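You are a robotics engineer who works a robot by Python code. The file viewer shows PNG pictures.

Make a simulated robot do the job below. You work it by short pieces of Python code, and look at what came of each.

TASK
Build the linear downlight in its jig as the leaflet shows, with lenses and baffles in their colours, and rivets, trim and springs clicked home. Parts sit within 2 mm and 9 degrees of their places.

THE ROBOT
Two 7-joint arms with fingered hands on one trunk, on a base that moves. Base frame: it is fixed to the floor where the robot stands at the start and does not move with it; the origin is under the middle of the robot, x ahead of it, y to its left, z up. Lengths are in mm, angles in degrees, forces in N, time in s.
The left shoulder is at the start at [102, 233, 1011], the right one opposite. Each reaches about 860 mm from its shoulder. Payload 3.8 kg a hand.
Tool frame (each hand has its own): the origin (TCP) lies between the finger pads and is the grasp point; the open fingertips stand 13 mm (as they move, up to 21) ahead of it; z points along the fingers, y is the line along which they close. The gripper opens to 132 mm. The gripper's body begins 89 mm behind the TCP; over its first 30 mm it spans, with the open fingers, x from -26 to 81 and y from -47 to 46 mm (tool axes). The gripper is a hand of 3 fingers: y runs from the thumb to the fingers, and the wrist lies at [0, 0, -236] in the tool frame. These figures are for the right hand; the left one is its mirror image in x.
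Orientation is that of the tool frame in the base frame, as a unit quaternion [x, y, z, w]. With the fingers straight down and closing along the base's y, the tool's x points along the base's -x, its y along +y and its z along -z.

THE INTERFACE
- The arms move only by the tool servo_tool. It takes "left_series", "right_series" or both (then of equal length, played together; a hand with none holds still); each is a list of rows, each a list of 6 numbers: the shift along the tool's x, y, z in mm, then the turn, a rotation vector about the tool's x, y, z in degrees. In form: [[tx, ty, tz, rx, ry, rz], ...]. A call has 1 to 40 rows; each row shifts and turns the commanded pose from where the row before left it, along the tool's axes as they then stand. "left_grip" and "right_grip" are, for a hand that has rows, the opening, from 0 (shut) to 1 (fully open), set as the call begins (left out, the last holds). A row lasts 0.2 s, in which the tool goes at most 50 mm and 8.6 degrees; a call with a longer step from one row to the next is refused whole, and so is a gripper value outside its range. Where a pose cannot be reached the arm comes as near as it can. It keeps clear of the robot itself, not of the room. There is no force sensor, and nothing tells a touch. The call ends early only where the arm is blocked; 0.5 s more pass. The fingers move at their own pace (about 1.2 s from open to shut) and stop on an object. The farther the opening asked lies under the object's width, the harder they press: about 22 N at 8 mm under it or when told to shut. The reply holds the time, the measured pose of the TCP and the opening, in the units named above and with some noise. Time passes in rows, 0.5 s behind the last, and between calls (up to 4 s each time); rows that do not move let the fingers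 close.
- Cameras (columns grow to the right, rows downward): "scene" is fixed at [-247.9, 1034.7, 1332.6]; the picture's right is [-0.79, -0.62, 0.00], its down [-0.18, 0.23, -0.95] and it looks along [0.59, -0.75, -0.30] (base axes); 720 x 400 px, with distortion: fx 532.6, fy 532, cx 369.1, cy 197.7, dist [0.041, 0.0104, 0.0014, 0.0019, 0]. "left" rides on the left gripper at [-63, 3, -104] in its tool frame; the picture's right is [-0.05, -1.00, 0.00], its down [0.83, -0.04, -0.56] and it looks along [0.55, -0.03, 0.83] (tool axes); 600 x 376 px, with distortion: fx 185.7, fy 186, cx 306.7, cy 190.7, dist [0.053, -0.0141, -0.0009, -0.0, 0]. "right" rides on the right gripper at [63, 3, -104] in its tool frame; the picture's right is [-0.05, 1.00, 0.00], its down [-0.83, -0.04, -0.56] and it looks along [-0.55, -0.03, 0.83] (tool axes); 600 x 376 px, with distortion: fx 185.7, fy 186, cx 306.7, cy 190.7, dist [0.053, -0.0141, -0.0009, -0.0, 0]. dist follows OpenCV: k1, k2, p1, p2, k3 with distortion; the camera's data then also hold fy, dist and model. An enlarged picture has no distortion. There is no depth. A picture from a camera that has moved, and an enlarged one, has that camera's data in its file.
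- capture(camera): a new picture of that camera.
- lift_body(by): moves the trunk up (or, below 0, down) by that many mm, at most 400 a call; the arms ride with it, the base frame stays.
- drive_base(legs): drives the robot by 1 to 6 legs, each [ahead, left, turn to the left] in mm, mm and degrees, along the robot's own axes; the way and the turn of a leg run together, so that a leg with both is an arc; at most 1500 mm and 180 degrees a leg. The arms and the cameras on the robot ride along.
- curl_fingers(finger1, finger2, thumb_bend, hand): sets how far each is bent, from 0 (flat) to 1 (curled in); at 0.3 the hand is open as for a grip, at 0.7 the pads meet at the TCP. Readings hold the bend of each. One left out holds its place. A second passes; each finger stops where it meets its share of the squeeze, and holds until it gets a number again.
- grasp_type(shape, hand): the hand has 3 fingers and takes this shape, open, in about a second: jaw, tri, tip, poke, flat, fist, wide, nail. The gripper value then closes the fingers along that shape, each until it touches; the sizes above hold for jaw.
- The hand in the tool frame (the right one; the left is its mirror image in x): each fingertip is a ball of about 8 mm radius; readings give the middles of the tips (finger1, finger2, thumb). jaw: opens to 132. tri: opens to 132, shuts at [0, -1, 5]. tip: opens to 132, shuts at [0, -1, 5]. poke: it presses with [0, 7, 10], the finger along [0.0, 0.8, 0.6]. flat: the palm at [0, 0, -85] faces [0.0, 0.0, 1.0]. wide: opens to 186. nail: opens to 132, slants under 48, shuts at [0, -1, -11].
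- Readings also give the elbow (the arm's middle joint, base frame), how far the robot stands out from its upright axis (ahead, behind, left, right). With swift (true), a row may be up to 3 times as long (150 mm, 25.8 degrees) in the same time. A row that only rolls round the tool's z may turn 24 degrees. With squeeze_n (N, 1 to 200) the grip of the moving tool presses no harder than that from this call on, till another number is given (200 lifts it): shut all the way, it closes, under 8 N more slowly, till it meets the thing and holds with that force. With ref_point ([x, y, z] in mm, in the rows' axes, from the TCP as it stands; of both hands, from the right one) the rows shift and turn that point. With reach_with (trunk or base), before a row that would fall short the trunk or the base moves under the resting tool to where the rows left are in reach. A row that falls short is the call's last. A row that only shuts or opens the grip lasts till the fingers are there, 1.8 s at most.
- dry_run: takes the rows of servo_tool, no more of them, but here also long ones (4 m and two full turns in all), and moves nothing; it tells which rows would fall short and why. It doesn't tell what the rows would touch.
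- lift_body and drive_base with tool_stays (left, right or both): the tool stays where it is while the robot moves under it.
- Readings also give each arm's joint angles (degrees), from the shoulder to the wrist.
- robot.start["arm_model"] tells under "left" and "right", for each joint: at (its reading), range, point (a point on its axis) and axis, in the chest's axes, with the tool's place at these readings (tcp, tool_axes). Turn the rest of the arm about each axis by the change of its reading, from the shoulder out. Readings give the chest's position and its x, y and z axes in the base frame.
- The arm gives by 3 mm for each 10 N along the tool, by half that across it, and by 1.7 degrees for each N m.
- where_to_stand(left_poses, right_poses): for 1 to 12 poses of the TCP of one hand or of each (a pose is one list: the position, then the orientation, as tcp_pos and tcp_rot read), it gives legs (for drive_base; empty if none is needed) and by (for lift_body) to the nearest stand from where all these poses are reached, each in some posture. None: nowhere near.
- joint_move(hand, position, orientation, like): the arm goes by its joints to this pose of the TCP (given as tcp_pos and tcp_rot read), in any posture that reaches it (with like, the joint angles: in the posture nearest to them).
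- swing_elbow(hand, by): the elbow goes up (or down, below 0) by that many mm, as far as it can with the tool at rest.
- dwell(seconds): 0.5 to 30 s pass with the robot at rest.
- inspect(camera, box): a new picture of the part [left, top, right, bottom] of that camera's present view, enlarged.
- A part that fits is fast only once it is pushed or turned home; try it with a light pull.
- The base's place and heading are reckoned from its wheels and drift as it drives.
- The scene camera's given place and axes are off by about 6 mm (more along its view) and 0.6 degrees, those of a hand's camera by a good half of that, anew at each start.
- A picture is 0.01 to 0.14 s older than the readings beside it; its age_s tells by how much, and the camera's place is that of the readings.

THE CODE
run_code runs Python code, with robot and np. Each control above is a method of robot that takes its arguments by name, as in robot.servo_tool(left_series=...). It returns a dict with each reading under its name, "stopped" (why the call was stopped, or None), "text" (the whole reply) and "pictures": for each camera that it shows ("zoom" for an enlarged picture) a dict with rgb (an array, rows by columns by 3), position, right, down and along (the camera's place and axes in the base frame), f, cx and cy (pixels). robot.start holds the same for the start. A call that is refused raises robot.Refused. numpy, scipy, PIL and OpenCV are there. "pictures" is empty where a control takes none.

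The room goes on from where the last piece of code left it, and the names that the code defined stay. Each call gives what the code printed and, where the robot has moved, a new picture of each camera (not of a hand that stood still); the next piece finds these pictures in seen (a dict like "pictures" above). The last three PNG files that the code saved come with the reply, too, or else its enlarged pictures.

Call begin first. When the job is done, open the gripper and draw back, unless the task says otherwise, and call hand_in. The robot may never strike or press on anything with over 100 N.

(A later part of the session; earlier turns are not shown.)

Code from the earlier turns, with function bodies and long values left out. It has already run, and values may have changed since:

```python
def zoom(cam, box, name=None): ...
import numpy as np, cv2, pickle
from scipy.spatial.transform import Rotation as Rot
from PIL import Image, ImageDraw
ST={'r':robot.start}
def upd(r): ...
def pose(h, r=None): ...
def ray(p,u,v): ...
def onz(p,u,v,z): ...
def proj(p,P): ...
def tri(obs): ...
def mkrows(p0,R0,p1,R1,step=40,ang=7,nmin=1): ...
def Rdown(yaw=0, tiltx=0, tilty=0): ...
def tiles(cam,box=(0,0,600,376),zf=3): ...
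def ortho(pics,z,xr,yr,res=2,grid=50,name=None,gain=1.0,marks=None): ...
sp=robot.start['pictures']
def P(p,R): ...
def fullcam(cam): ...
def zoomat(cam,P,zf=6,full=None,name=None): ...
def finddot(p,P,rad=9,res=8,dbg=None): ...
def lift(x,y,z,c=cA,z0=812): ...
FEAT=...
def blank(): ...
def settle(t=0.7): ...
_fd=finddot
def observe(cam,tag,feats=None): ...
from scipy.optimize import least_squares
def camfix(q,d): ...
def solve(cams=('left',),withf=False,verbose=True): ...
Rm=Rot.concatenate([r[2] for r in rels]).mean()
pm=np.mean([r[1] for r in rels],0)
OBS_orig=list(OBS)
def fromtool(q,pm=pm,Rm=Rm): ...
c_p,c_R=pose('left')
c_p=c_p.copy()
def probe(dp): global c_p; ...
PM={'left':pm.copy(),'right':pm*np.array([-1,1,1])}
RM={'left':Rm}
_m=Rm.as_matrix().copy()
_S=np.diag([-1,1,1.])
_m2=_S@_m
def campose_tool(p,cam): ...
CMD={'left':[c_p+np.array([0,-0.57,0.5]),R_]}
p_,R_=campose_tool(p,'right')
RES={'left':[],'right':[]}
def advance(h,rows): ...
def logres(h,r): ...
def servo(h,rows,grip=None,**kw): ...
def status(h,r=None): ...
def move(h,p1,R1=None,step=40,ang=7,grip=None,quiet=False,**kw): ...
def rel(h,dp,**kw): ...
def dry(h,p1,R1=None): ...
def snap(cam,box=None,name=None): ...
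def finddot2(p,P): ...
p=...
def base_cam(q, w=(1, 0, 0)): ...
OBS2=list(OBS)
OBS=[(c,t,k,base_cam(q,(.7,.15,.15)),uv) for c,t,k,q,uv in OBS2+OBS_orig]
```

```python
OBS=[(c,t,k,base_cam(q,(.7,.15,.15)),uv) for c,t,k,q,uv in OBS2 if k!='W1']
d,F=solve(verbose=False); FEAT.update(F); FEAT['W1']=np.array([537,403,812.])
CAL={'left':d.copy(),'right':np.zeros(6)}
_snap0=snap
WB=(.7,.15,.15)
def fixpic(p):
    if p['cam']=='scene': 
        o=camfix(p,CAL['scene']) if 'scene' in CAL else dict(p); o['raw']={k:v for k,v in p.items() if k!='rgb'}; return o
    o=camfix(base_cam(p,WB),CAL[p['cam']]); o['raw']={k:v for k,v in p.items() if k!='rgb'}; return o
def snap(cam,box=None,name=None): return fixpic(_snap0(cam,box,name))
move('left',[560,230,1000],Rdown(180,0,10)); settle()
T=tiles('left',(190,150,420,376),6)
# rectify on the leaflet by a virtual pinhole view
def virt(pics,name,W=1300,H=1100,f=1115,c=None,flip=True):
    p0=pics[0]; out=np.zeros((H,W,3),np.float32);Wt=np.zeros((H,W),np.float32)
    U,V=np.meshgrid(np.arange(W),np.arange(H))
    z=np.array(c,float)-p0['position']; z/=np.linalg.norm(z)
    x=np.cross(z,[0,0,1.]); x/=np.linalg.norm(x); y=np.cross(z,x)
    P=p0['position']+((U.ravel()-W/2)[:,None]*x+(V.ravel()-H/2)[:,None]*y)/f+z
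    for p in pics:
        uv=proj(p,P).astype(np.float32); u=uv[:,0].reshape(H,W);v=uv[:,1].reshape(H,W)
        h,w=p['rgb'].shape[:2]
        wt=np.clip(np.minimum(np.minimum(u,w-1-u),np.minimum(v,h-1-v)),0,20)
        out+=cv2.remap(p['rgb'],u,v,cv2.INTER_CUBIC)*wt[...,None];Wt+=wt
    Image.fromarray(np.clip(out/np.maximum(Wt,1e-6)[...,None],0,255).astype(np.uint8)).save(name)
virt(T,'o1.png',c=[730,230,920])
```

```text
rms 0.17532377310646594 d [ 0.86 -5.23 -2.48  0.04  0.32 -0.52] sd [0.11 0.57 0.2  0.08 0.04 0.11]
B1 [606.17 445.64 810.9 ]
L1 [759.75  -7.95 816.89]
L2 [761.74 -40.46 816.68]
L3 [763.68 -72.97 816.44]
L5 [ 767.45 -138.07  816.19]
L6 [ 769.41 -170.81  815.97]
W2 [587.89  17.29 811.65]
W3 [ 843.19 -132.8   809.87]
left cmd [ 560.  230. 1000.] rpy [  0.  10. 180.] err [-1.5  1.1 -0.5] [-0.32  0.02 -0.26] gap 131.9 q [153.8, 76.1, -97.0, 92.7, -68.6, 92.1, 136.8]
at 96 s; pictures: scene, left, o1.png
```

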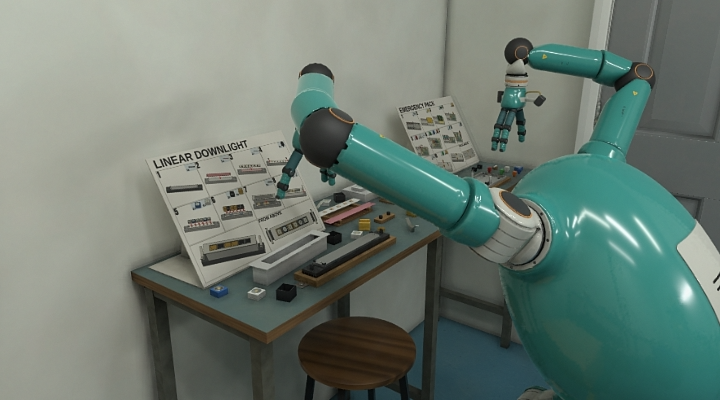

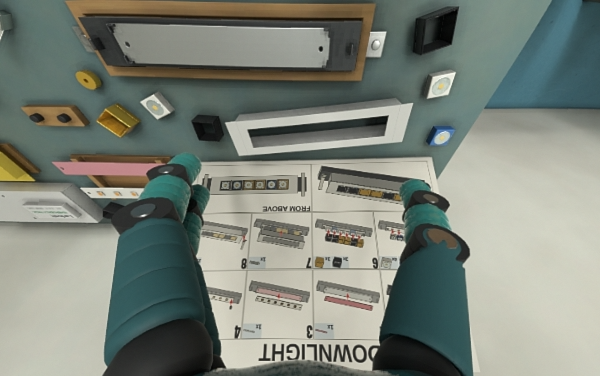

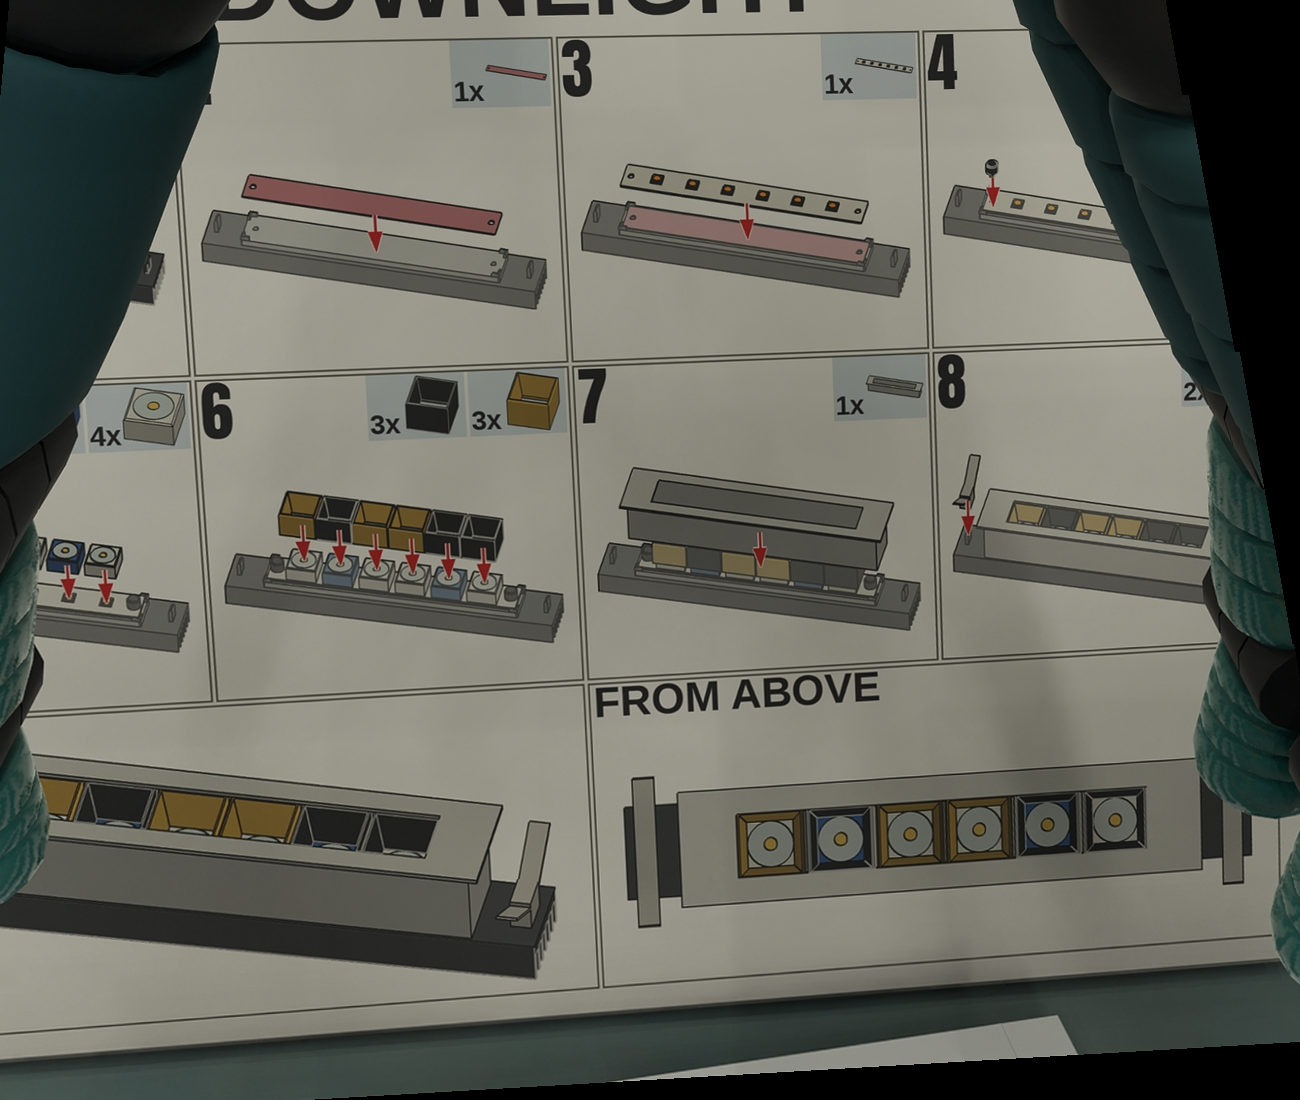

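```python
OBS3=[]
def observe(cam,tag,feats=None,store=None):
    settle(0.8)
    full=snap(cam); out=[]
    for k,P in FEAT.items():
        if feats and k not in feats: continue
        p=zoomat(cam,P,6,full)
        if p is None: continue
        f=finddot2(p,P)
        if f is None: continue
        OBS3.append((cam,tag,k,p['raw'],f[0])); out.append((k,np.round(f[1]-P,1)[:2].tolist()))
    print(tag,out)
    return full
JP={'HL':[507,245,825],'HR':[513,42,825],'PL':[506,280,825],'PR':[514,8,825]}
JV={}
def jigviews(tag,full=None):
    full=full or snap('left')
    JV[tag]={k:zoomat('left',P,6,full) for k,P in JP.items()}
f=observe('left','e0'); jigviews('e0',f)
for i,(p,R) in enumerate([([540,380,900],Rdown(180,0,0)),([520,330,900],Rdown(120,0,0)),([530,300,900],Rdown(90,0,0)),([550,270,900],Rdown(20,0,-10)),([570,400,890],Rdown(0,0,-30)),([540,300,900],Rdown(-70,0,0)),([520,250,900],Rdown(-90,0,0)),([520,150,960],Rdown(-90,0,-30))]):
    r=move('left',p,R)
    if r['stopped']: break
    f=observe('left','e%d'%(i+1)); jigviews('e%d'%(i+1),f)
blank()
```

```text
e0 [('W2', [2.4, -2.7]), ('W1', [0.8, -0.5]), ('B1', [2.2, -0.2]), ('L6', [3.3, -4.5]), ('L5', [3.2, -4.4])]
left cmd [540. 380. 900.] rpy [  0.   0. 180.] err [-1.   2.  -0.4] [-0.11  0.11  0.11] gap 131.9 q [140.8, 90.7, -100.0, 90.4, -71.2, 91.8, 117.2]
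e1 [('W1', [2.7, -0.8]), ('B1', [4.9, -0.7])]
left cmd [520. 330. 900.] rpy [  0.   0. 120.] err [ 0.2  0.1 -2.2] [ 0.06  0.1  -0.1 ] gap 131.9 q [140.3, 89.4, -96.8, 99.2, -70.8, 91.4, 67.6]
e2 [('W2', [3.6, -6.0]), ('W1', [1.5, -0.0]), ('B1', [3.4, -0.1])]
left cmd [530. 300. 900.] rpy [ 0.  0. 90.] err [ 1.1 -0.9 -3.1] [-0.49  0.16 -0.16] gap 131.9 q [137.5, 85.0, -92.8, 97.8, -70.5, 91.7, 40.8]
e3 [('W2', [2.9, -2.7]), ('W1', [1.2, 0.4])]
left cmd [550. 270. 900.] rpy [  0. -10.  20.] err [-1.7 -0.7 -1.5] [-0.4   0.14  0.09] gap 131.9 q [136.9, 82.8, -90.0, 104.2, -79.6, 87.4, -19.9]
e4 [('W2', [2.6, -2.5]), ('W1', [1.4, 0.9])]
left cmd [570. 400. 890.] rpy [  0. -30.  -0.] err [ 0.8 -1.4 -2.3] [-0.31 -0.02  0.27] gap 131.9 q [127.0, 106.8, -88.5, 111.9, -91.9, 63.7, -53.4]
e5 [('W1', [3.0, -1.2]), ('B1', [4.7, -1.2])]
left cmd [540. 300. 900.] rpy [ -0.   0. -70.] err [ 0.6 -0.5 -1.1] [-0.19  0.13  0.04] gap 131.9 q [135.2, 83.7, -89.9, 95.5, -71.6, 92.9, -119.6]
e6 [('W1', [1.5, 1.1]), ('B1', [3.2, 2.2])]
left cmd [520. 250. 900.] rpy [  0.   0. -90.] err [-0.2 -0.7 -0.5] [ 0.08  0.08 -0.32] gap 131.9 q [134.9, 80.7, -86.6, 101.9, -71.1, 92.8, -130.1]
e7 [('W1', [1.2, 0.9]), ('B1', [3.0, 2.4])]
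left cmd [520. 150. 960.] rpy [  0. -30. -90.] err [ 1.1 -0.1  0.3] [-0.35  0.11 -0.2 ] gap 131.9 q [130.0, 82.0, -76.8, 99.3, -51.7, 77.0, -132.8]
e8 [('W2', [1.2, -2.1]), ('W1', [0.2, -0.5]), ('L1', [0.5, -2.4]), ('L2', [0.3, -2.3])]
at 118 s; pictures: scene, left, b.png
```

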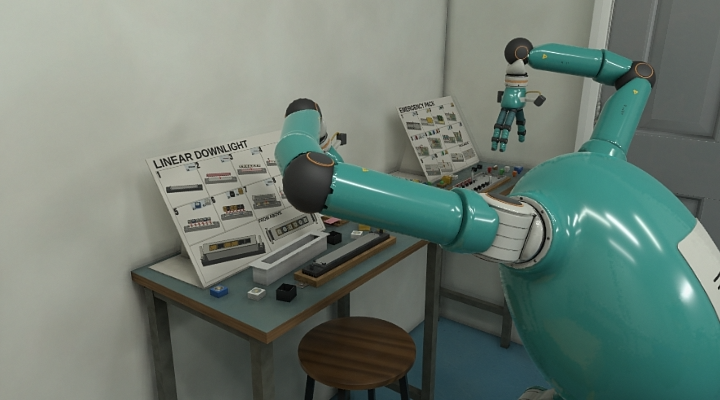

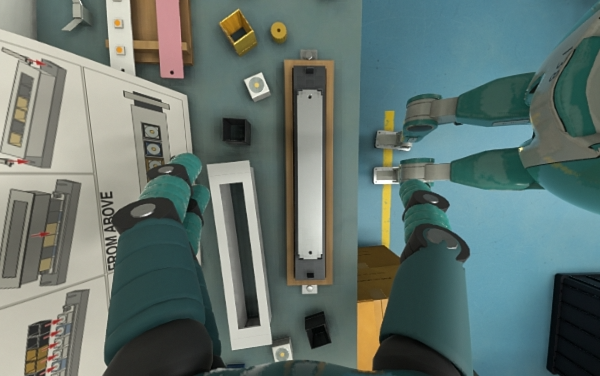

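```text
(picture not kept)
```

```python
def fitframe(h,last=None,wr=True):
    Rs=RES[h] if last is None else RES[h][-last:]
    P=np.array([s[0] for s in Rs]); c=P.mean(0)
    A=[];b=[]
    for p,e,e2,er in Rs:
        d=p-c; K=np.array([[0,d[2],-d[1]],[-d[2],0,d[0]],[d[1],-d[0],0]])*np.pi/180
        for ee in (e,e2):
            if ee is not None: A.append(np.hstack([np.eye(3),K])/0.75); b.append(ee/0.75)
        A.append(np.hstack([np.zeros((3,3)),np.eye(3)])/0.17); b.append(er/0.17)
    A=np.vstack(A);b=np.concatenate(b)
    x=np.linalg.lstsq(A,b,rcond=None)[0]
    print(h,'frame fit',x,'n',len(Rs),'chi',np.sqrt(np.mean((A@x-b)**2)))
    return c,x[:3],Rot.from_rotvec(np.radians(x[3:]))
def recal(h,last=None,raws=()):
    c,t,R=fitframe(h,last)
    f=lambda p:c+t+R.apply(p-c)
    CMD[h]=[f(CMD[h][0]),R*CMD[h][1]]
    rv=np.degrees(R.as_rotvec())
    RES[h]=[(f(p),e-(f(p)-p),None if e2 is None else e2-(f(p)-p),er-rv) for p,e,e2,er in RES[h]]
    done=set()
    for q in raws:
        if id(q) in done: continue
        done.add(id(q)); q['cp']=f(q['cp']); q['cR']=R*q['cR']
raws=[o[3] for o in OBS2+OBS3]+[p['raw'] for t in JV.values() for p in t.values() if p is not None]
recal('left',raws=raws)
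for s in RES['left']: print(s[0],(s[1]+s[2])/2,s[3])
for w in [(1,0,0),(.7,.15,.15),(.5,.25,.25)]:
    OBS=[(c,t,k,base_cam(q,w),uv) for c,t,k,q,uv in OBS2+OBS3]
    d,F=solve(verbose=w[0]==.7); print()
```

```text
left frame fit [-0.06 -0.06 -0.65 -0.29  0.1  -0.03] n 16 chi 1.0130855432733898
Traceback (most recent call last):
  File "code25", line 27, in <module>
    for s in RES['left']: print(s[0],(s[1]+s[2])/2,s[3])
                                      ~~~~^~~~~
TypeError: unsupported operand type(s) for +: 'float' and 'NoneType'
at 118 s; pictures: none, as the robot has not moved
```

```python
def snap(cam,box=None,name=None):
    p=_snap0(cam,box,name)
    if cam!='scene' and RES[cam] and RES[cam][-1][2] is None and np.allclose(RES[cam][-1][0],CMD[cam][0],atol=1e-6):
        p2,R2=campose_tool(p,cam); s=RES[cam][-1]
        RES[cam][-1]=(s[0],s[1],p2-s[0],np.degrees((R2*CMD[cam][1].inv()).as_rotvec()))
    return fixpic(p)
for w in [(1,0,0),(.5,.25,.25),(.7,.15,.15)]:
    OBS=[(c,t,k,base_cam(q,w),uv) for c,t,k,q,uv in OBS2+OBS3]
    d,F=solve(verbose=w[0]==.7); print()
```

```text
rms 0.41364297325072413 d [ 1.43 -2.89 -3.65  0.17  0.1  -0.08] sd [0.17 0.32 0.25 0.06 0.02 0.03]
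B1 [608.34 442.71 816.87]
L1 [756.88  -8.94 821.69]
L2 [759.15 -41.54 820.85]
L3 [760.7  -73.7  820.79]
L5 [ 763.85 -138.06  820.41]
L6 [ 765.49 -170.29  820.22]
W1 [539.11 402.1  815.94]
W2 [587.56  17.32 815.28]
W3 [ 838.6  -133.29  814.59]

rms 0.4120729670917255 d [ 1.   -3.92 -2.5   0.11  0.17 -0.12] sd [0.16 0.38 0.28 0.08 0.02 0.03]
B1 [608.95 443.11 814.43]
L1 [757.43  -9.   819.93]
L2 [759.1  -41.35 819.87]
L3 [761.08 -73.32 819.27]
L5 [ 764.13 -137.54  819.18]
L6 [ 765.8  -169.72  819.02]
W1 [539.07 401.87 814.32]
W2 [587.85  17.21 814.01]
W3 [ 838.91 -132.69  813.24]

rms 0.36019422206316226 d [ 1.2  -3.44 -2.98  0.14  0.13 -0.1 ] sd [0.13 0.3  0.22 0.06 0.02 0.03]
B1 [608.71 442.94 815.45]
L1 [757.11  -8.99 820.81]
L2 [759.13 -41.44 820.27]
L3 [760.89 -73.49 819.94]
L5 [ 764.   -137.75  819.71]
L6 [ 765.65 -169.95  819.54]
W1 [539.11 401.93 815.08]
W2 [587.71  17.24 814.49]
W3 [ 838.73 -132.94  813.84]
d0 W2 [ 0.13 -0.  ]; d1 W1 [ 0.11 -1.15]; d1 B1 [ 0.14 -0.78]; d2 W2 [-0.03 -0.23]; d2 W3 [-0.03 -0.13]; d2 L1 [-0.57  0.26]; d2 L3 [-0.03 -0.17]; d2 L6 [-0.04 -0.27]; d2 L2 [ 0.03 -0.08]; d2 L5 [-0.   -0.17]; d3 W2 [-0.16 -0.62]; d3 L1 [-0.73 -0.25]; d4 W2 [-0.09  0.03]; d4 W3 [-0.07  0.02]; d4 L1 [-0.46  0.11]; d4 L3 [-0.09  0.04]; d4 L6 [-0.19 -0.09]; d4 L2 [-0.17  0.29]; d4 L5 [-0.2  -0.02]; d5 W2 [ 0.26 -0.28]; d6 W2 [0.39 0.09]; d7 W2 [0.06 0.06]; d7 B1 [0.09 0.02]; e0 W2 [-0.2  -0.54]; e0 W1 [-0.41 -0.1 ]; e0 B1 [-0.19 -0.17]; e0 L6 [-0.09  0.07]; e0 L5 [-0.02  0.11]; e1 W1 [ 0.19 -0.51]; e1 B1 [ 0.21 -0.33]; e2 W2 [ 0.39 -0.47]; e2 W1 [0.29 0.1 ]; e2 B1 [0.4  0.22]; e3 W2 [-0.23  0.81]; e3 W1 [ 0.11 -0.07]; e4 W2 [0.66 0.05]; e4 W1 [0.04 0.19]; e5 W1 [0.15 0.27]; e5 B1 [0.19 0.33]; e6 W1 [ 0.26 -0.09]; e6 B1 [0.43 0.1 ]; e7 W1 [-0.14  0.51]; e7 B1 [-0.09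  0.75]; e8 W2 [0.29 0.27]; e8 W1 [0.18 1.74]; e8 L1 [-0.12  0.43]; e8 L2 [-0.24  0.23];
at 118 s; pictures: none, as the robot has not moved
```

```python
import io,contextlib
def base_cam(q,w=(1,0,0),L=0,rw=1.0):
    cam=q['cam']; p2,R=campose_tool(q,cam)
    if 'cp' in q:
        R=Rot.from_rotvec((R*q['cR'].inv()).as_rotvec()*rw)*q['cR']
        cp=q['cp']+(R.apply([0,0,L])-q['cR'].apply([0,0,L]))
        tp=w[0]*cp+w[1]*q['tp']+w[2]*p2
    else: tp=(q['tp']+p2)/2
    o=dict(q); o['position']=tp+R.apply(PM[cam]); o['right'],o['down'],o['along']=(R*RM[cam]).as_matrix().T; return o
for L,rw in [(0,1),(0,.5),(0,0),(100,1),(236,1),(236,.5)]:
    OBS=[(c,t,k,base_cam(q,(.76,.12,.12),L,rw),uv) for c,t,k,q,uv in OBS2+OBS3]
    s=io.StringIO()
    with contextlib.redirect_stdout(s): d,F=solve(verbose=False)
    print(L,rw,s.getvalue().splitlines()[0])
```

```text
0 1 rms 0.3593499222595725 d [ 1.25 -3.3  -3.11  0.15  0.13 -0.1 ] sd [0.13 0.29 0.22 0.06 0.02 0.02]
0 0.5 rms 0.5426446597922389 d [ 1.18 -3.58 -3.68  0.06  0.15 -0.04] sd [0.28 0.46 0.35 0.1  0.04 0.04]
0 0 rms 0.8788793937989349 d [ 1.13 -3.49 -4.14  0.03  0.17  0.03] sd [0.51 0.79 0.67 0.17 0.08 0.09]
100 1 rms 0.38193589517986026 d [ 1.25 -3.38 -3.03  0.16  0.12 -0.11] sd [0.13 0.31 0.25 0.06 0.02 0.03]
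236 1 rms 0.5037887747033836 d [ 1.19 -3.63 -2.84  0.15  0.12 -0.13] sd [0.18 0.41 0.34 0.08 0.02 0.04]
236 0.5 rms 0.45357427081175217 d [ 1.21 -3.5  -3.55  0.1   0.14 -0.06] sd [0.18 0.38 0.28 0.08 0.03 0.04]
at 118 s; pictures: none, as the robot has not moved
```

```python
WB=(.76,.12,.12)
OBS=[(c,t,k,base_cam(q,WB),uv) for c,t,k,q,uv in OBS2+OBS3]
d,F=solve(verbose=False); CAL['left']=d.copy(); FEAT.update(F)
def refix(p):
    o=fixpic(p['raw']); o['rgb']=p['rgb']; return o
for t in JV:
    for k in JV[t]:
        if JV[t][k] is not None: JV[t][k]=refix(JV[t][k])
def sheet(ims,name,cols=2,gain=1.0,labels=None,ticks=50):
    h=max(i.shape[0] for i in ims);w=max(i.shape[1] for i in ims)
    rows=(len(ims)+cols-1)//cols
    S=Image.new('RGB',(cols*w,rows*h))
    for i,im in enumerate(ims):
        a=Image.fromarray((255*(im/255.)**(1/gain)).astype(np.uint8)); d=ImageDraw.Draw(a)
        if ticks:
            for x in range(0,im.shape[1],ticks): d.line([(x,0),(x,5)],fill='yellow'); 
            for y in range(0,im.shape[0],ticks): d.line([(0,y),(5,y)],fill='yellow')
        if labels: d.text((8,8),str(labels[i]),fill='red')
        S.paste(a,((i%cols)*w,(i//cols)*h))
    S.save(name)
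sel=[('e2','PL'),('e3','PL'),('e4','HL'),('e6','PL'),('e7','HL'),('e1','PL')]
sheet([JV[t][k]['rgb'][:376] for t,k in sel],'o1.png',gain=1.5,labels=sel)
```

```text
rms 0.3593499222595725 d [ 1.25 -3.3  -3.11  0.15  0.13 -0.1 ] sd [0.13 0.29 0.22 0.06 0.02 0.02]
B1 [608.63 442.87 815.75]
L1 [757.03  -8.98 821.04]
L2 [759.13 -41.46 820.4 ]
L3 [760.84 -73.53 820.13]
L5 [ 763.97 -137.82  819.85]
L6 [ 765.62 -170.02  819.67]
W1 [539.11 401.95 815.27]
W2 [587.67  17.25 814.62]
W3 [ 838.69 -133.01  814.  ]
at 118 s; pictures: o1.png
```

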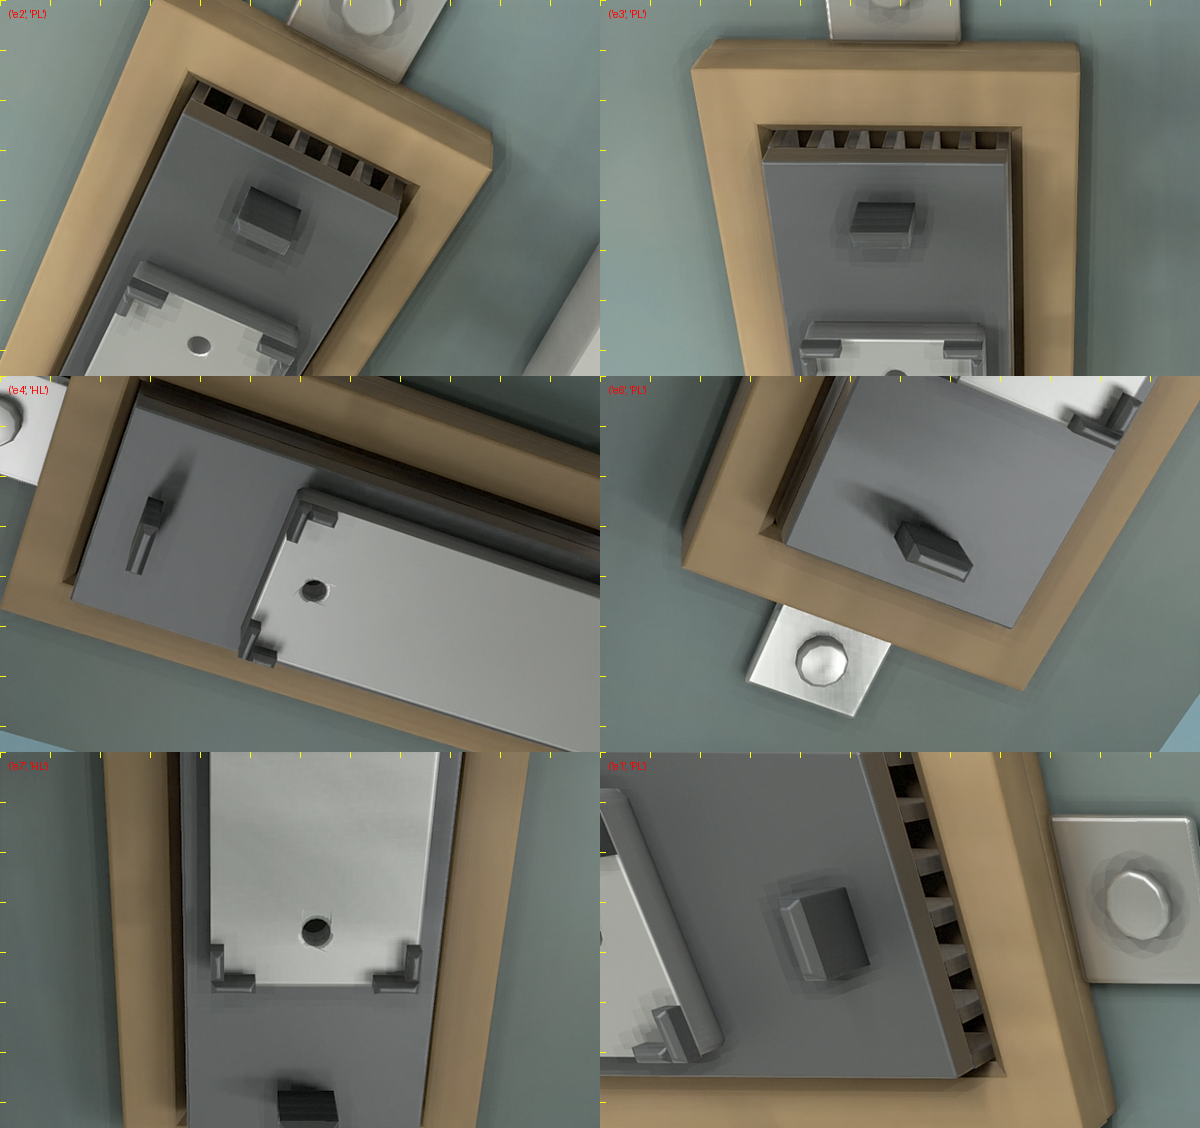

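```python
g=lambda t,k:JV[t][k]
def T3(name,obs):
    X,e=tri(obs); print(name,X,np.round(e,2)); return X
HL=T3('holeL',[(g('e2','PL'),199,345),(g('e4','HL'),314,215),(g('e7','HL'),316,180)])
PL=T3('postL',[(g('e2','PL'),264,237),(g('e3','PL'),283,240),(g('e4','HL'),140,177),(g('e6','PL'),338,186),(g('e1','PL'),194,186)])
T3('sink corner near',[(g('e3','PL'),163,163),(g('e2','PL'),183,112),(g('e6','PL'),413,251),(g('e4','HL'),72,222)])
T3('sink corner far',[(g('e3','PL'),408,164),(g('e2','PL'),397,214),(g('e6','PL'),183,166),(g('e4','HL'),136,33),(g('e1','PL'),357,324)])
T3('jig corner far',[(g('e3','PL'),478,72),(g('e2','PL'),491,168),(g('e6','PL'),82,190)])
T3('jig corner near',[(g('e3','PL'),92,70),(g('e6','PL'),423,313),(g('e4','HL'),1,231)])
T3('plate corner',[(g('e6','PL'),254,340),(g('e4','HL'),42,110)])
for i,(p,R) in enumerate([([520,60,900],Rdown(-90,0,0)),([540,20,900],Rdown(0,0,-5)),([515,10,900],Rdown(90,0,0)),([510,20,900],Rdown(170,0,0))]):
    r=move('left',p,R)
    if r['stopped']: break
    f=observe('left','f%d'%(i+1)); JP['MR']=[514,22,828]; jigviews('f%d'%(i+1),f)
sel=[('f1','MR'),('f2','MR'),('f3','MR'),('f4','MR')]
sheet([JV[t][k]['rgb'][:376] for t,k in sel],'o1.png',gain=1.5,labels=sel)
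```

```text
holeL [505.29 242.45 832.99] [0.11 0.15 0.05]
postL [504.22 275.24 838.81] [0.22 0.75 0.56 0.22 0.56]
sink corner near [482.68 282.73 826.41] [0.19 0.27 0.31 0.33]
sink corner far [524.31 284.91 826.67] [0.5  0.51 0.19 0.7  0.34]
jig corner far [536.02 298.21 816.68] [0.1  0.25 0.2 ]
jig corner near [469.72 294.91 816.91] [0.05 0.19 0.21]
plate corner [513.32 295.2  854.68] [3.54 3.54]
left cmd [520.  60. 900.] rpy [  0.   0. -90.] err [ 0.4 -0.4 -0.3] [0.16 0.16 0.16] gap 131.9 q [141.9, 53.2, -89.9, 93.0, -67.1, 87.7, -111.4]
f1 [('W2', [0.4, 0.5]), ('W1', [0.4, -1.1]), ('B1', [0.3, -2.1])]
left cmd [540.  20. 900.] rpy [ 0. -5. -0.] err [-0.1 -0.4 -1.5] [-0.   0.3  0. ] gap 131.9 q [150.2, 46.2, -101.6, 88.6, -63.8, 78.2, -22.3]
f2 [('W2', [0.5, 0.2])]
left cmd [515.  10. 900.] rpy [ 0.  0. 90.] err [-0.   1.3  0.3] [ 0.16 -0.16 -0.08] gap 131.9 q [155.7, 43.6, -108.9, 88.4, -53.6, 75.9, 64.9]
f3 [('W2', [0.8, -0.0]), ('W3', [0.6, -0.4]), ('L1', [0.6, -0.4]), ('L3', [0.7, -0.3]), ('L2', [0.7, -0.2]), ('L5', [1.1, -0.1])]
left cmd [510.  20. 900.] rpy [  0.   0. 170.] err [ 0.3  0.1 -1.4] [0.12 0.1  0.13] gap 131.9 q [156.9, 45.1, -110.8, 90.9, -52.9, 74.4, 144.9]
f4 [('W2', [0.6, 0.3]), ('W3', [-0.3, 0.7]), ('L1', [-0.8, 0.1]), ('L3', [0.1, 0.5]), ('L6', [0.9, 0.2]), ('L2', [-0.3, 0.5]), ('L5', [0.5, 0.4])]
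at 131 s; pictures: scene, left, o1.png
```

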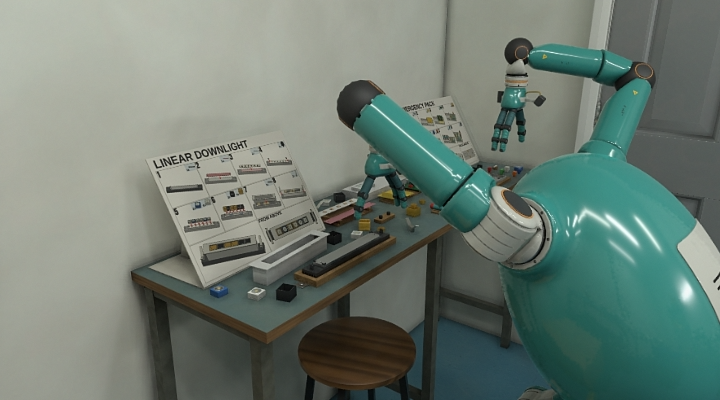

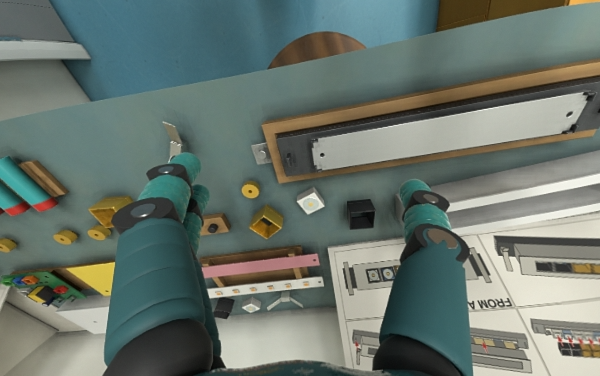

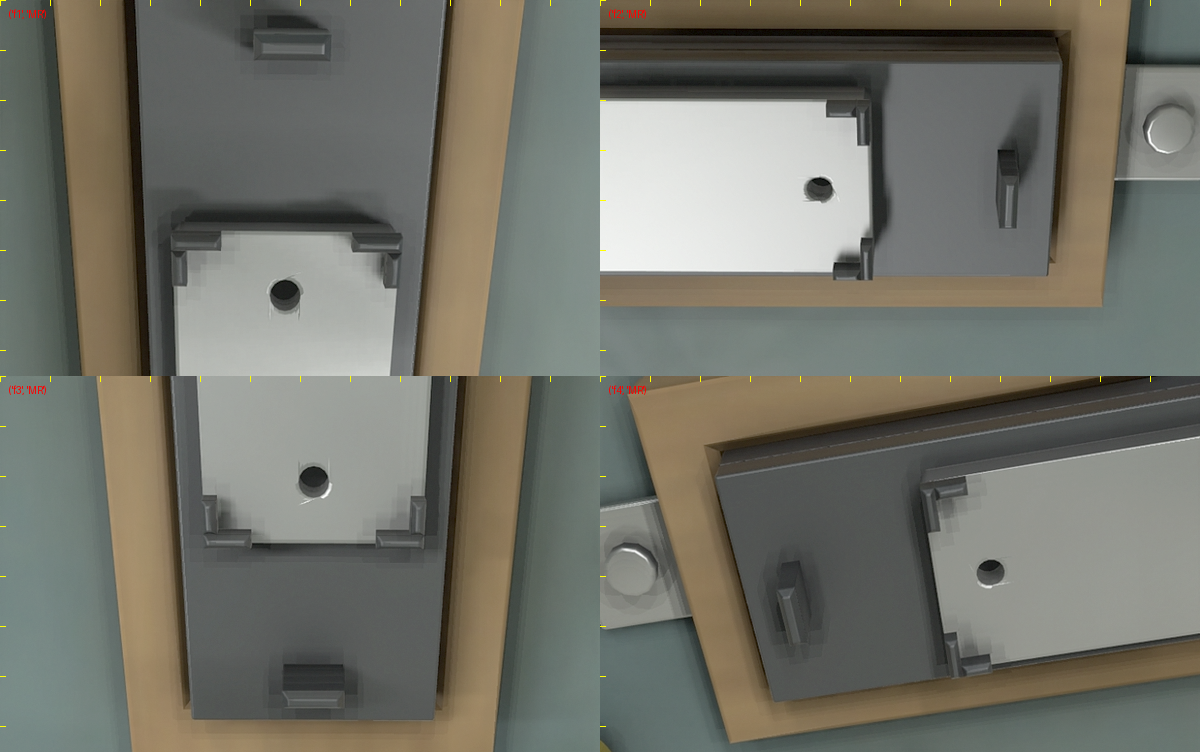

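```python
HR=T3('holeR',[(g('f1','MR'),285.5,295),(g('f2','MR'),219,188.5),(g('f3','MR'),314,106),(g('f4','MR'),390.5,196.5)])
PR=T3('postR',[(g('f1','MR'),292,48),(g('f2','MR'),407,206),(g('f3','MR'),315,326),(g('f4','MR'),189,244)])
T3('guide top',[(g('f1','MR'),197,243),(g('f2','MR'),264,128),(g('f3','MR'),401,167),(g('f4','MR'),351,281)])
print('hole pitch',np.linalg.norm(HL-HR),'angle',np.degrees(np.arctan2(HR[0]-HL[0],HL[1]-HR[1])),'posts',np.linalg.norm(PL-PR))
def og(p,z,c,hw,res=10,grid=5,gain=1.4):
    ortho(p,z,(c[0]-hw[0],c[0]+hw[0]),(c[1]-hw[1],c[1]+hw[1]),res,grid=grid,name='tmp.png',gain=gain)
    return np.array(Image.open('tmp.png'))
ims=[og(g('f1','MR'),833,[513,35],[25,25]),og(g('f2','MR'),833,[513,35],[25,25]),og(g('f3','MR'),833,[513,35],[25,25]),og(g('e7','HL'),833,[505,245],[25,25])]
import os; os.remove('tmp.png')
sheet(ims,'o1.png',ticks=0)
```

```text
holeR [515.35  36.15 833.1 ] [0.36 0.22 0.27 0.13]
postR [516.92   3.78 839.53] [0.28 0.23 0.37 0.31]
guide top [528.44  28.64 836.23] [0.43 0.18 0.47 0.3 ]
hole pitch 206.54550179095583 angle 2.7909981908121324 posts 271.75840788316333
at 131 s; pictures: o1.png
```

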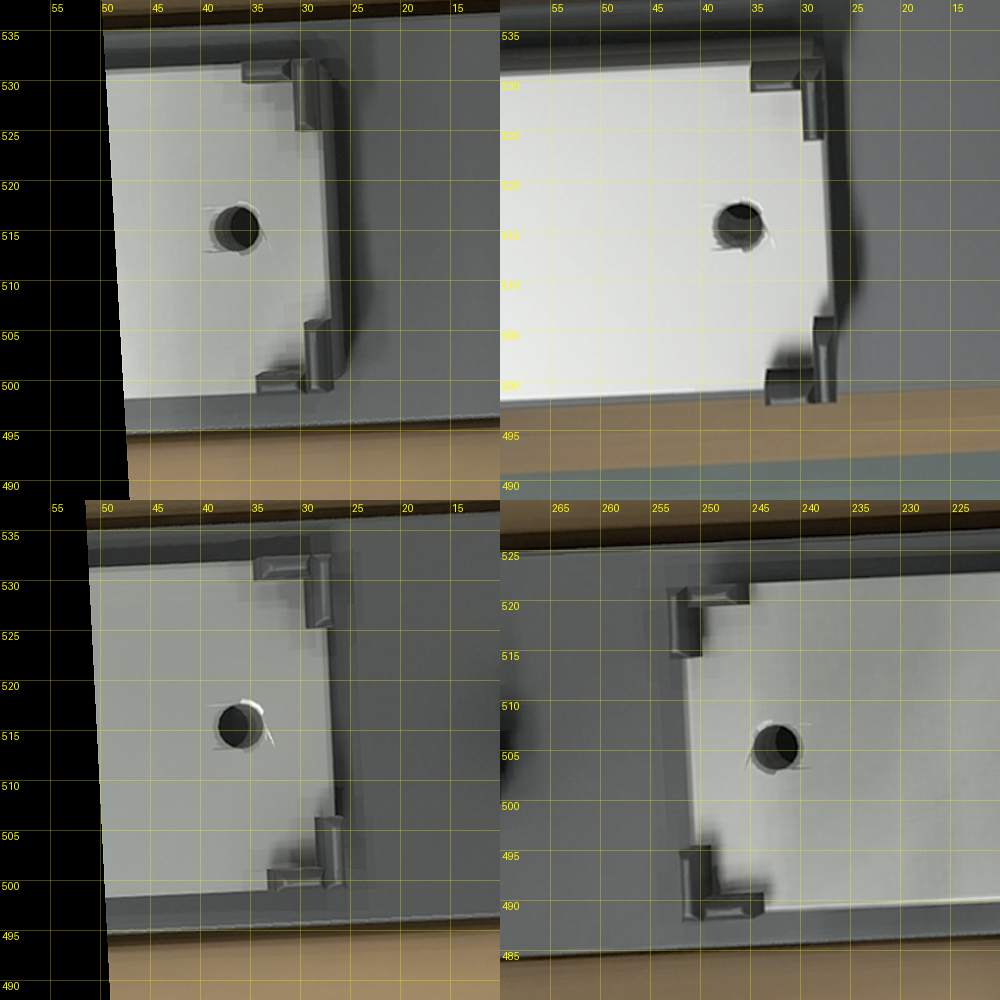

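```python
move('left',[480,200,960],Rdown(128,0,0))
r=upd(robot.grasp_type(shape='nail',hand='left')); print(r['left_fingertips'],r['left_finger_gap'],r['left_bend'])
def grip(h,mm,full=132,**kw):
    r=servo(h,[[0]*6],grip=np.clip(mm/full,0,1),**kw); print('gap',r[h+'_finger_gap'],r[h+'_fingertips'],r[h+'_bend']); return r
ims=[]
for w in [40,28,10]:
    grip('left',w); settle(0.5)
    a=zoomat('scene',[480,200,975]); b=zoomat('left',[480,200,965],4)
    ims+=[a['rgb'][:376,60:660],b['rgb'][:376]]
sheet(ims,'o1.png',gain=1.4)
```

```text
left cmd [480. 200. 960.] rpy [  0.   0. 128.] err [-0.1 -0.3 -0.6] [-0.15 -0.05 -0.05] gap 131.9 q [152.9, 77.6, -97.4, 106.0, -61.2, 92.4, 95.5]
[[-12.2, 73.9, 5.3], [12.1, 74.0, 5.3], [-0.2, -74.2, 3.7]] 131.9 [0.3, 0.3, 0.3]
gap 40.5 [[-11.4, 27.9, -11.0], [12.5, 28.1, -10.7], [0.0, -30.8, -11.7]] [0.62, 0.62, 0.44]
gap 27.5 [[-12.3, 20.5, -10.8], [12.4, 21.4, -10.6], [0.0, -22.0, -12.1]] [0.68, 0.67, 0.51]
gap 9.3 [[-11.8, 12.8, -11.0], [11.6, 11.5, -11.1], [0.3, -13.2, -12.5]] [0.72, 0.72, 0.57]
at 140 s; pictures: scene, left, o1.png
```

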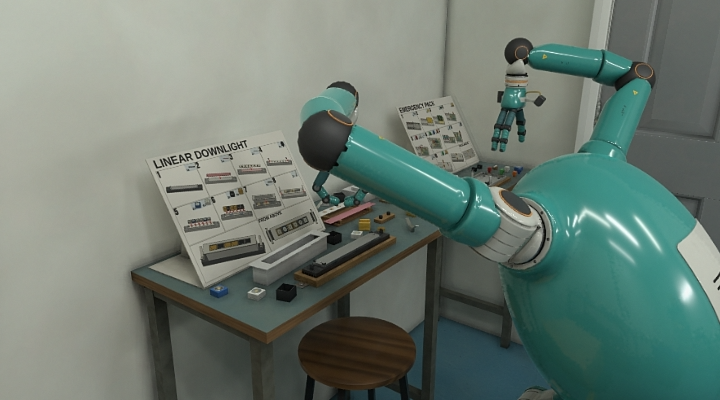

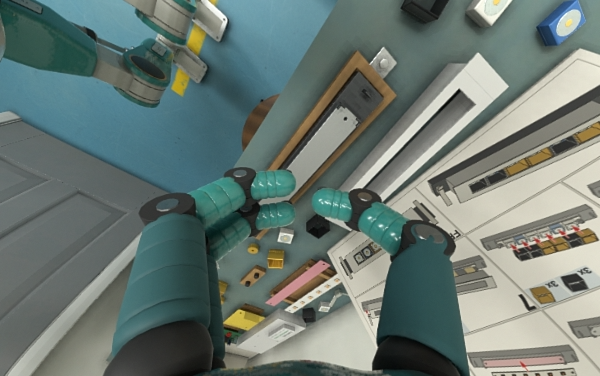

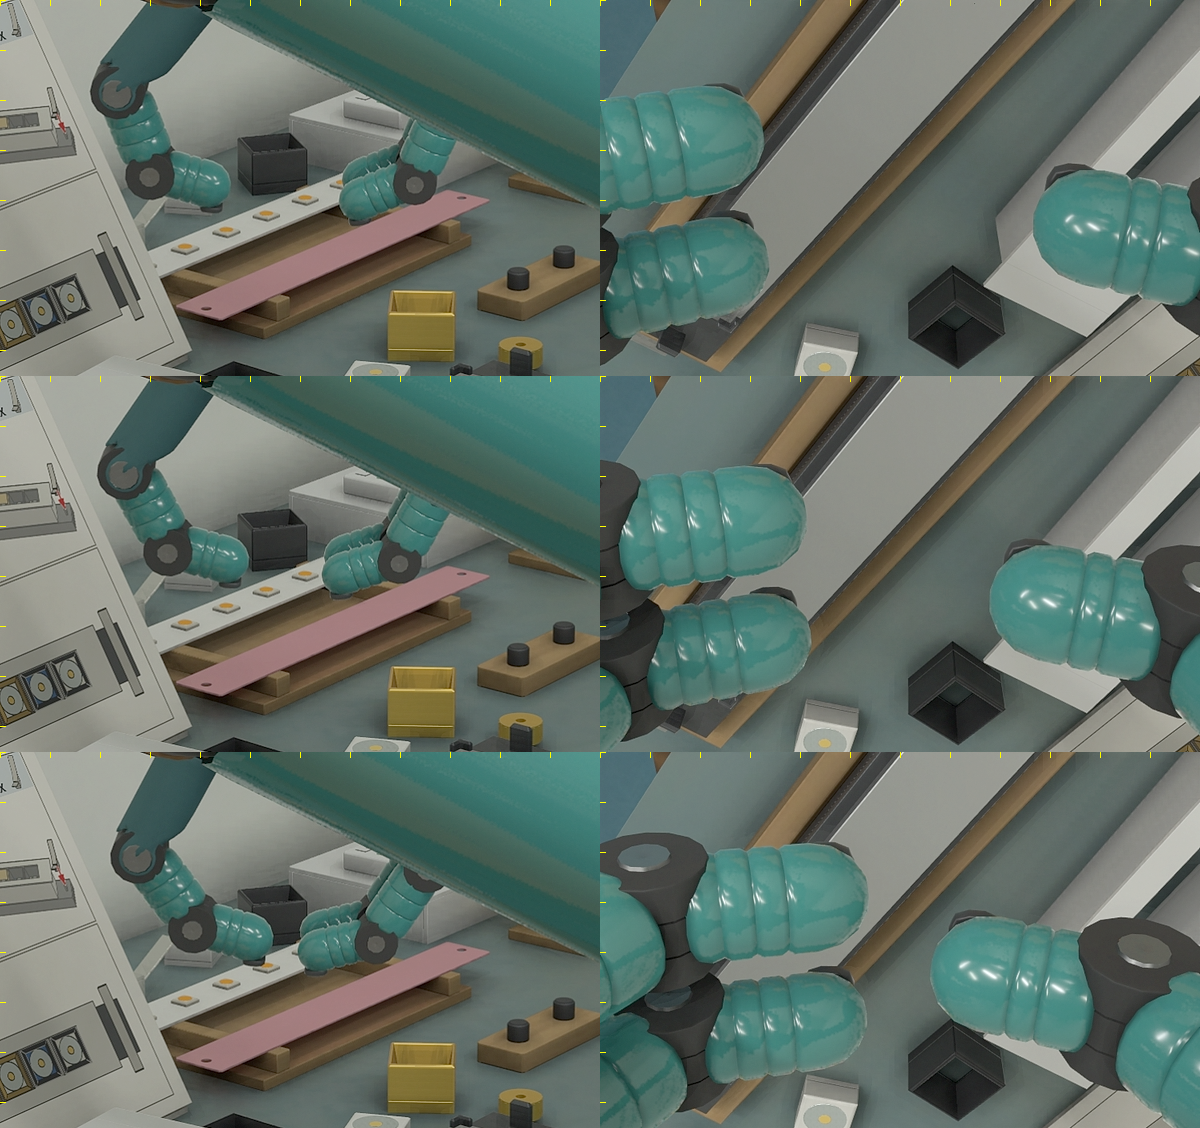

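```python
ims=[]
for sh,w in [('tip',28),('tip',8),('jaw',28),('tri',28)]:
    r=upd(robot.grasp_type(shape=sh,hand='left'))
    print(sh); grip('left',w); settle(0.5)
    a=zoomat('scene',[480,200,975]); b=zoomat('left',[480,200,960],4)
    ims+=[a['rgb'][:300,60:660],b['rgb'][38:338]]
sheet(ims,'o1.png',gain=1.4)
```

```text
tip
gap 27.2 [[-12.1, 21.4, 4.8], [11.6, 20.6, 5.1], [-0.2, -24.3, 4.6]] [0.62, 0.62, 0.62]
tip
gap 8.4 [[-11.8, 7.0, 3.4], [11.6, 6.4, 4.4], [0.3, -9.4, 2.0]] [0.71, 0.71, 0.68]
jaw
gap 27.6 [[-11.9, 21.3, 4.7], [12.1, 20.4, 5.4], [0.1, -22.9, 3.5]] [0.62, 0.63, 0.61]
tri
gap 26.9 [[-11.6, 21.9, 4.9], [11.7, 21.9, 5.0], [0.9, -23.3, 4.1]] [0.62, 0.62, 0.62]
at 157 s; pictures: scene, left, o1.png
```

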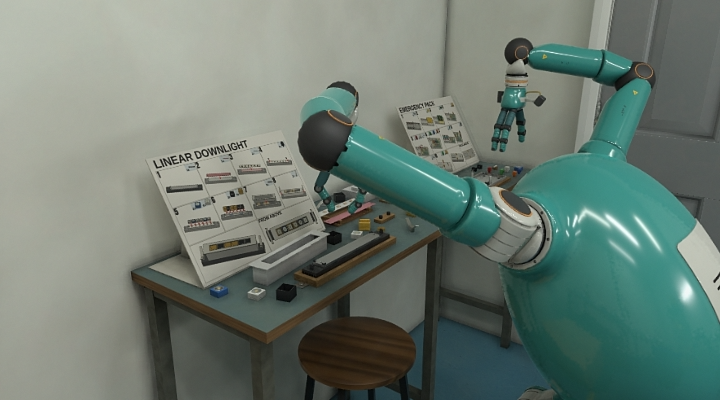

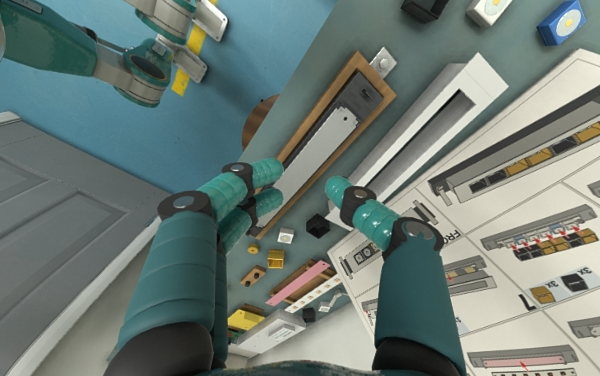

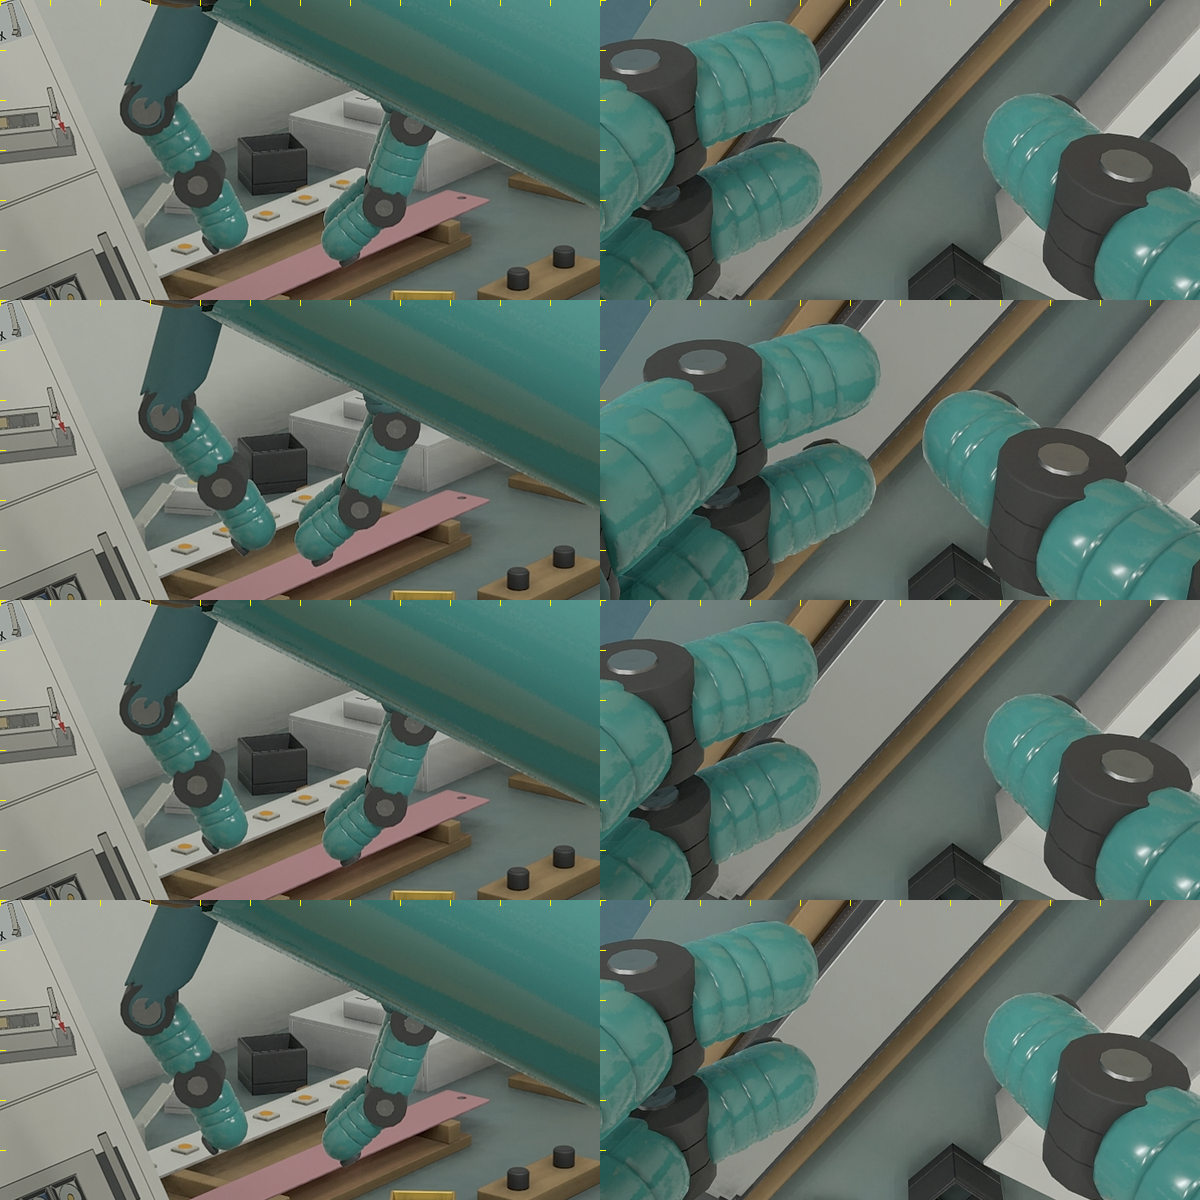

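```python
r=upd(robot.grasp_type(shape='jaw',hand='left'))
E=[(sp['scene'],[(297,348),(416,351),(352,317),(360,379)]),(sp['right'],[(361,155),(375,125),(400,108),(425,104),(448,112),(457,130)])]
def f_(x): return [np.hypot(*(onz(p,u,v,x[2])[:2]-x[:2]))-x[3] for p,pts in E for u,v in pts]
s=least_squares(f_,[480,100,500,160]); print('stool',s.x,np.round(s.fun))
move('left',[470,150,1000],Rdown(180,0,-25)); settle()
move('left',[440,150,1000],Rdown(90,0,0)); settle()
A_=snap('left',None,'o1.png')
print(ST['r']['stands out'])
for b in ([180,-200],):
    print(onz(sp['left'],292,178,450),onz(sp['left'],292,178,400),onz(sp['left'],292,178,500))
```

```text
stool [552.22  49.5  516.03 163.31] [ 13. -17. -10. -17.  -1.  11.  11.   7.   4.  -2.]
left cmd [ 470.  150. 1000.] rpy [  0. -25. 180.] err [-1.3 -0.2 -0.2] [0.25 0.18 0.06] gap 131.5 q [155.4, 58.7, -106.2, 78.7, -37.8, 108.5, 139.7]
left cmd [ 440.  150. 1000.] rpy [-0.  0. 90.] err [ 1.5 -0.2  0.5] [-0.16 -0.16  0.16] gap 131.5 q [153.1, 72.6, -86.3, 107.9, -56.8, 98.0, 69.3]
[526.0, 290.0, 479.0, 559.0]
[181.01 110.81 450.  ] [152.23 113.86 400.  ] [209.78 107.77 500.  ]
at 165 s; pictures: scene, left, o1.png
```

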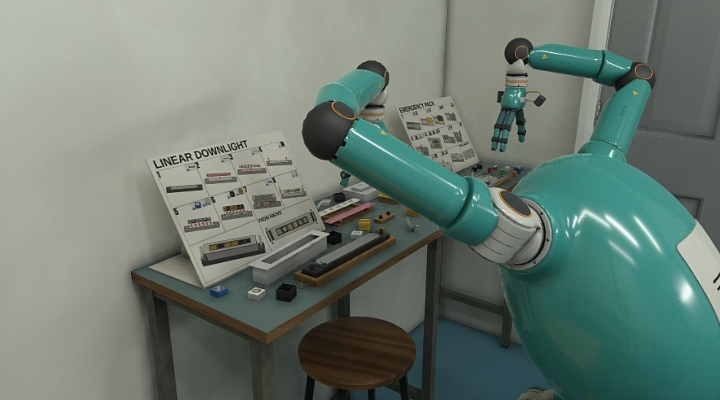

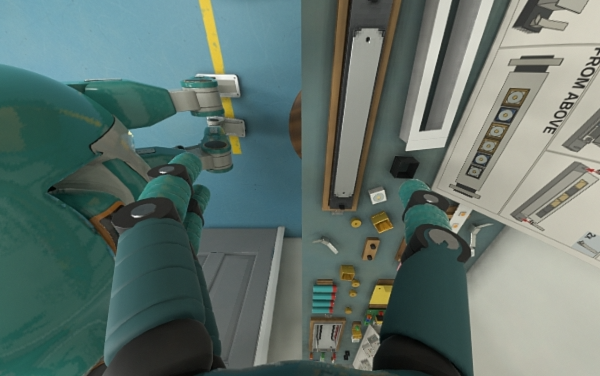

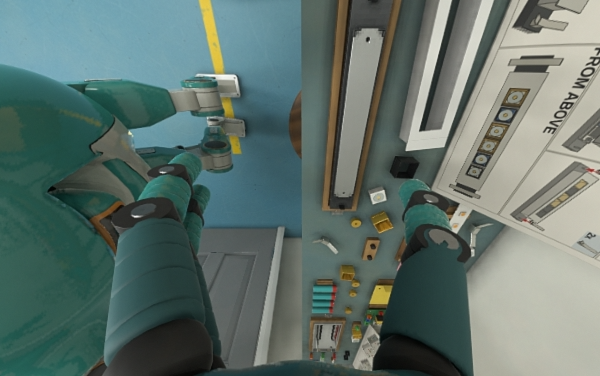

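```python
r=upd(robot.drive_base(legs=[[0,-200,0],[170,0,0]])); print(r['text'])
settle()
def resetcmd(h):
    p=_snap0(h); p2,R2=campose_tool(p,h)
    CMD[h]=[(p2+pose(h)[0])/2,R2]; RES[h]=[]
resetcmd('left');resetcmd('right'); status('left'); status('right')
```

```text
time: 174.2
left_tcp_pos: [594.2, -50.4, 999.8]
left_tcp_rot: [-0.707, 0.707, -0.002, 0.0]
left_finger_gap: 131.5
left_shape: jaw
left_bend: [0.3, 0.3, 0.3]
left_fingertips: [[-11.8, 73.4, 5.7], [11.8, 74.3, 4.5], [-0.9, -74.8, 4.2]]
left_joint angles: [153.2, 72.5, -86.4, 107.8, -56.7, 98.1, 69.4]
left_elbow: [466.7, 214.0, 1177.8]
right_tcp_pos: [480.6, -526.6, 1039.2]
right_tcp_rot: [0.003, 1.0, -0.001, 0.0]
right_finger_gap: 132.0
right_shape: jaw
right_bend: [0.3, 0.3, 0.3]
right_fingertips: [[11.7, 73.6, 5.0], [-11.9, 74.4, 5.1], [-0.2, -74.7, 4.0]]
right_joint angles: [62.8, 136.7, 0.4, 115.4, -38.6, 99.0, 125.2]
right_elbow: [232.1, -679.4, 1208.2]
trunk travel left (down, up): [-299.0, 183.0]
robot x, y, heading: [152.8, -200.8, 0.1]
stands out: [527.0, 289.0, 479.0, 559.0]
chest position: [207.9, -198.9, 999.9]
chest axes: [[0.8421, -0.0034, -0.5393], [0.004, 1.0, 0.0], [0.5393, -0.0022, 0.8421]]
stopped in leg 2: the robot was blocked; the commanded pose is now the measured one
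left cmd [ 593.24  -50.05 1001.24] rpy [-0.27  0.01 90.21] err None None gap 131.5 q [153.2, 72.5, -86.4, 107.8, -56.7, 98.1, 69.4]
right cmd [ 479.63 -526.78 1040.48] rpy [-0.22 -0.09 -0.28] err None None gap 132.0 q [62.8, 136.7, 0.4, 115.4, -38.5, 99.0, 125.2]
at 175 s; pictures: scene, right, left
```

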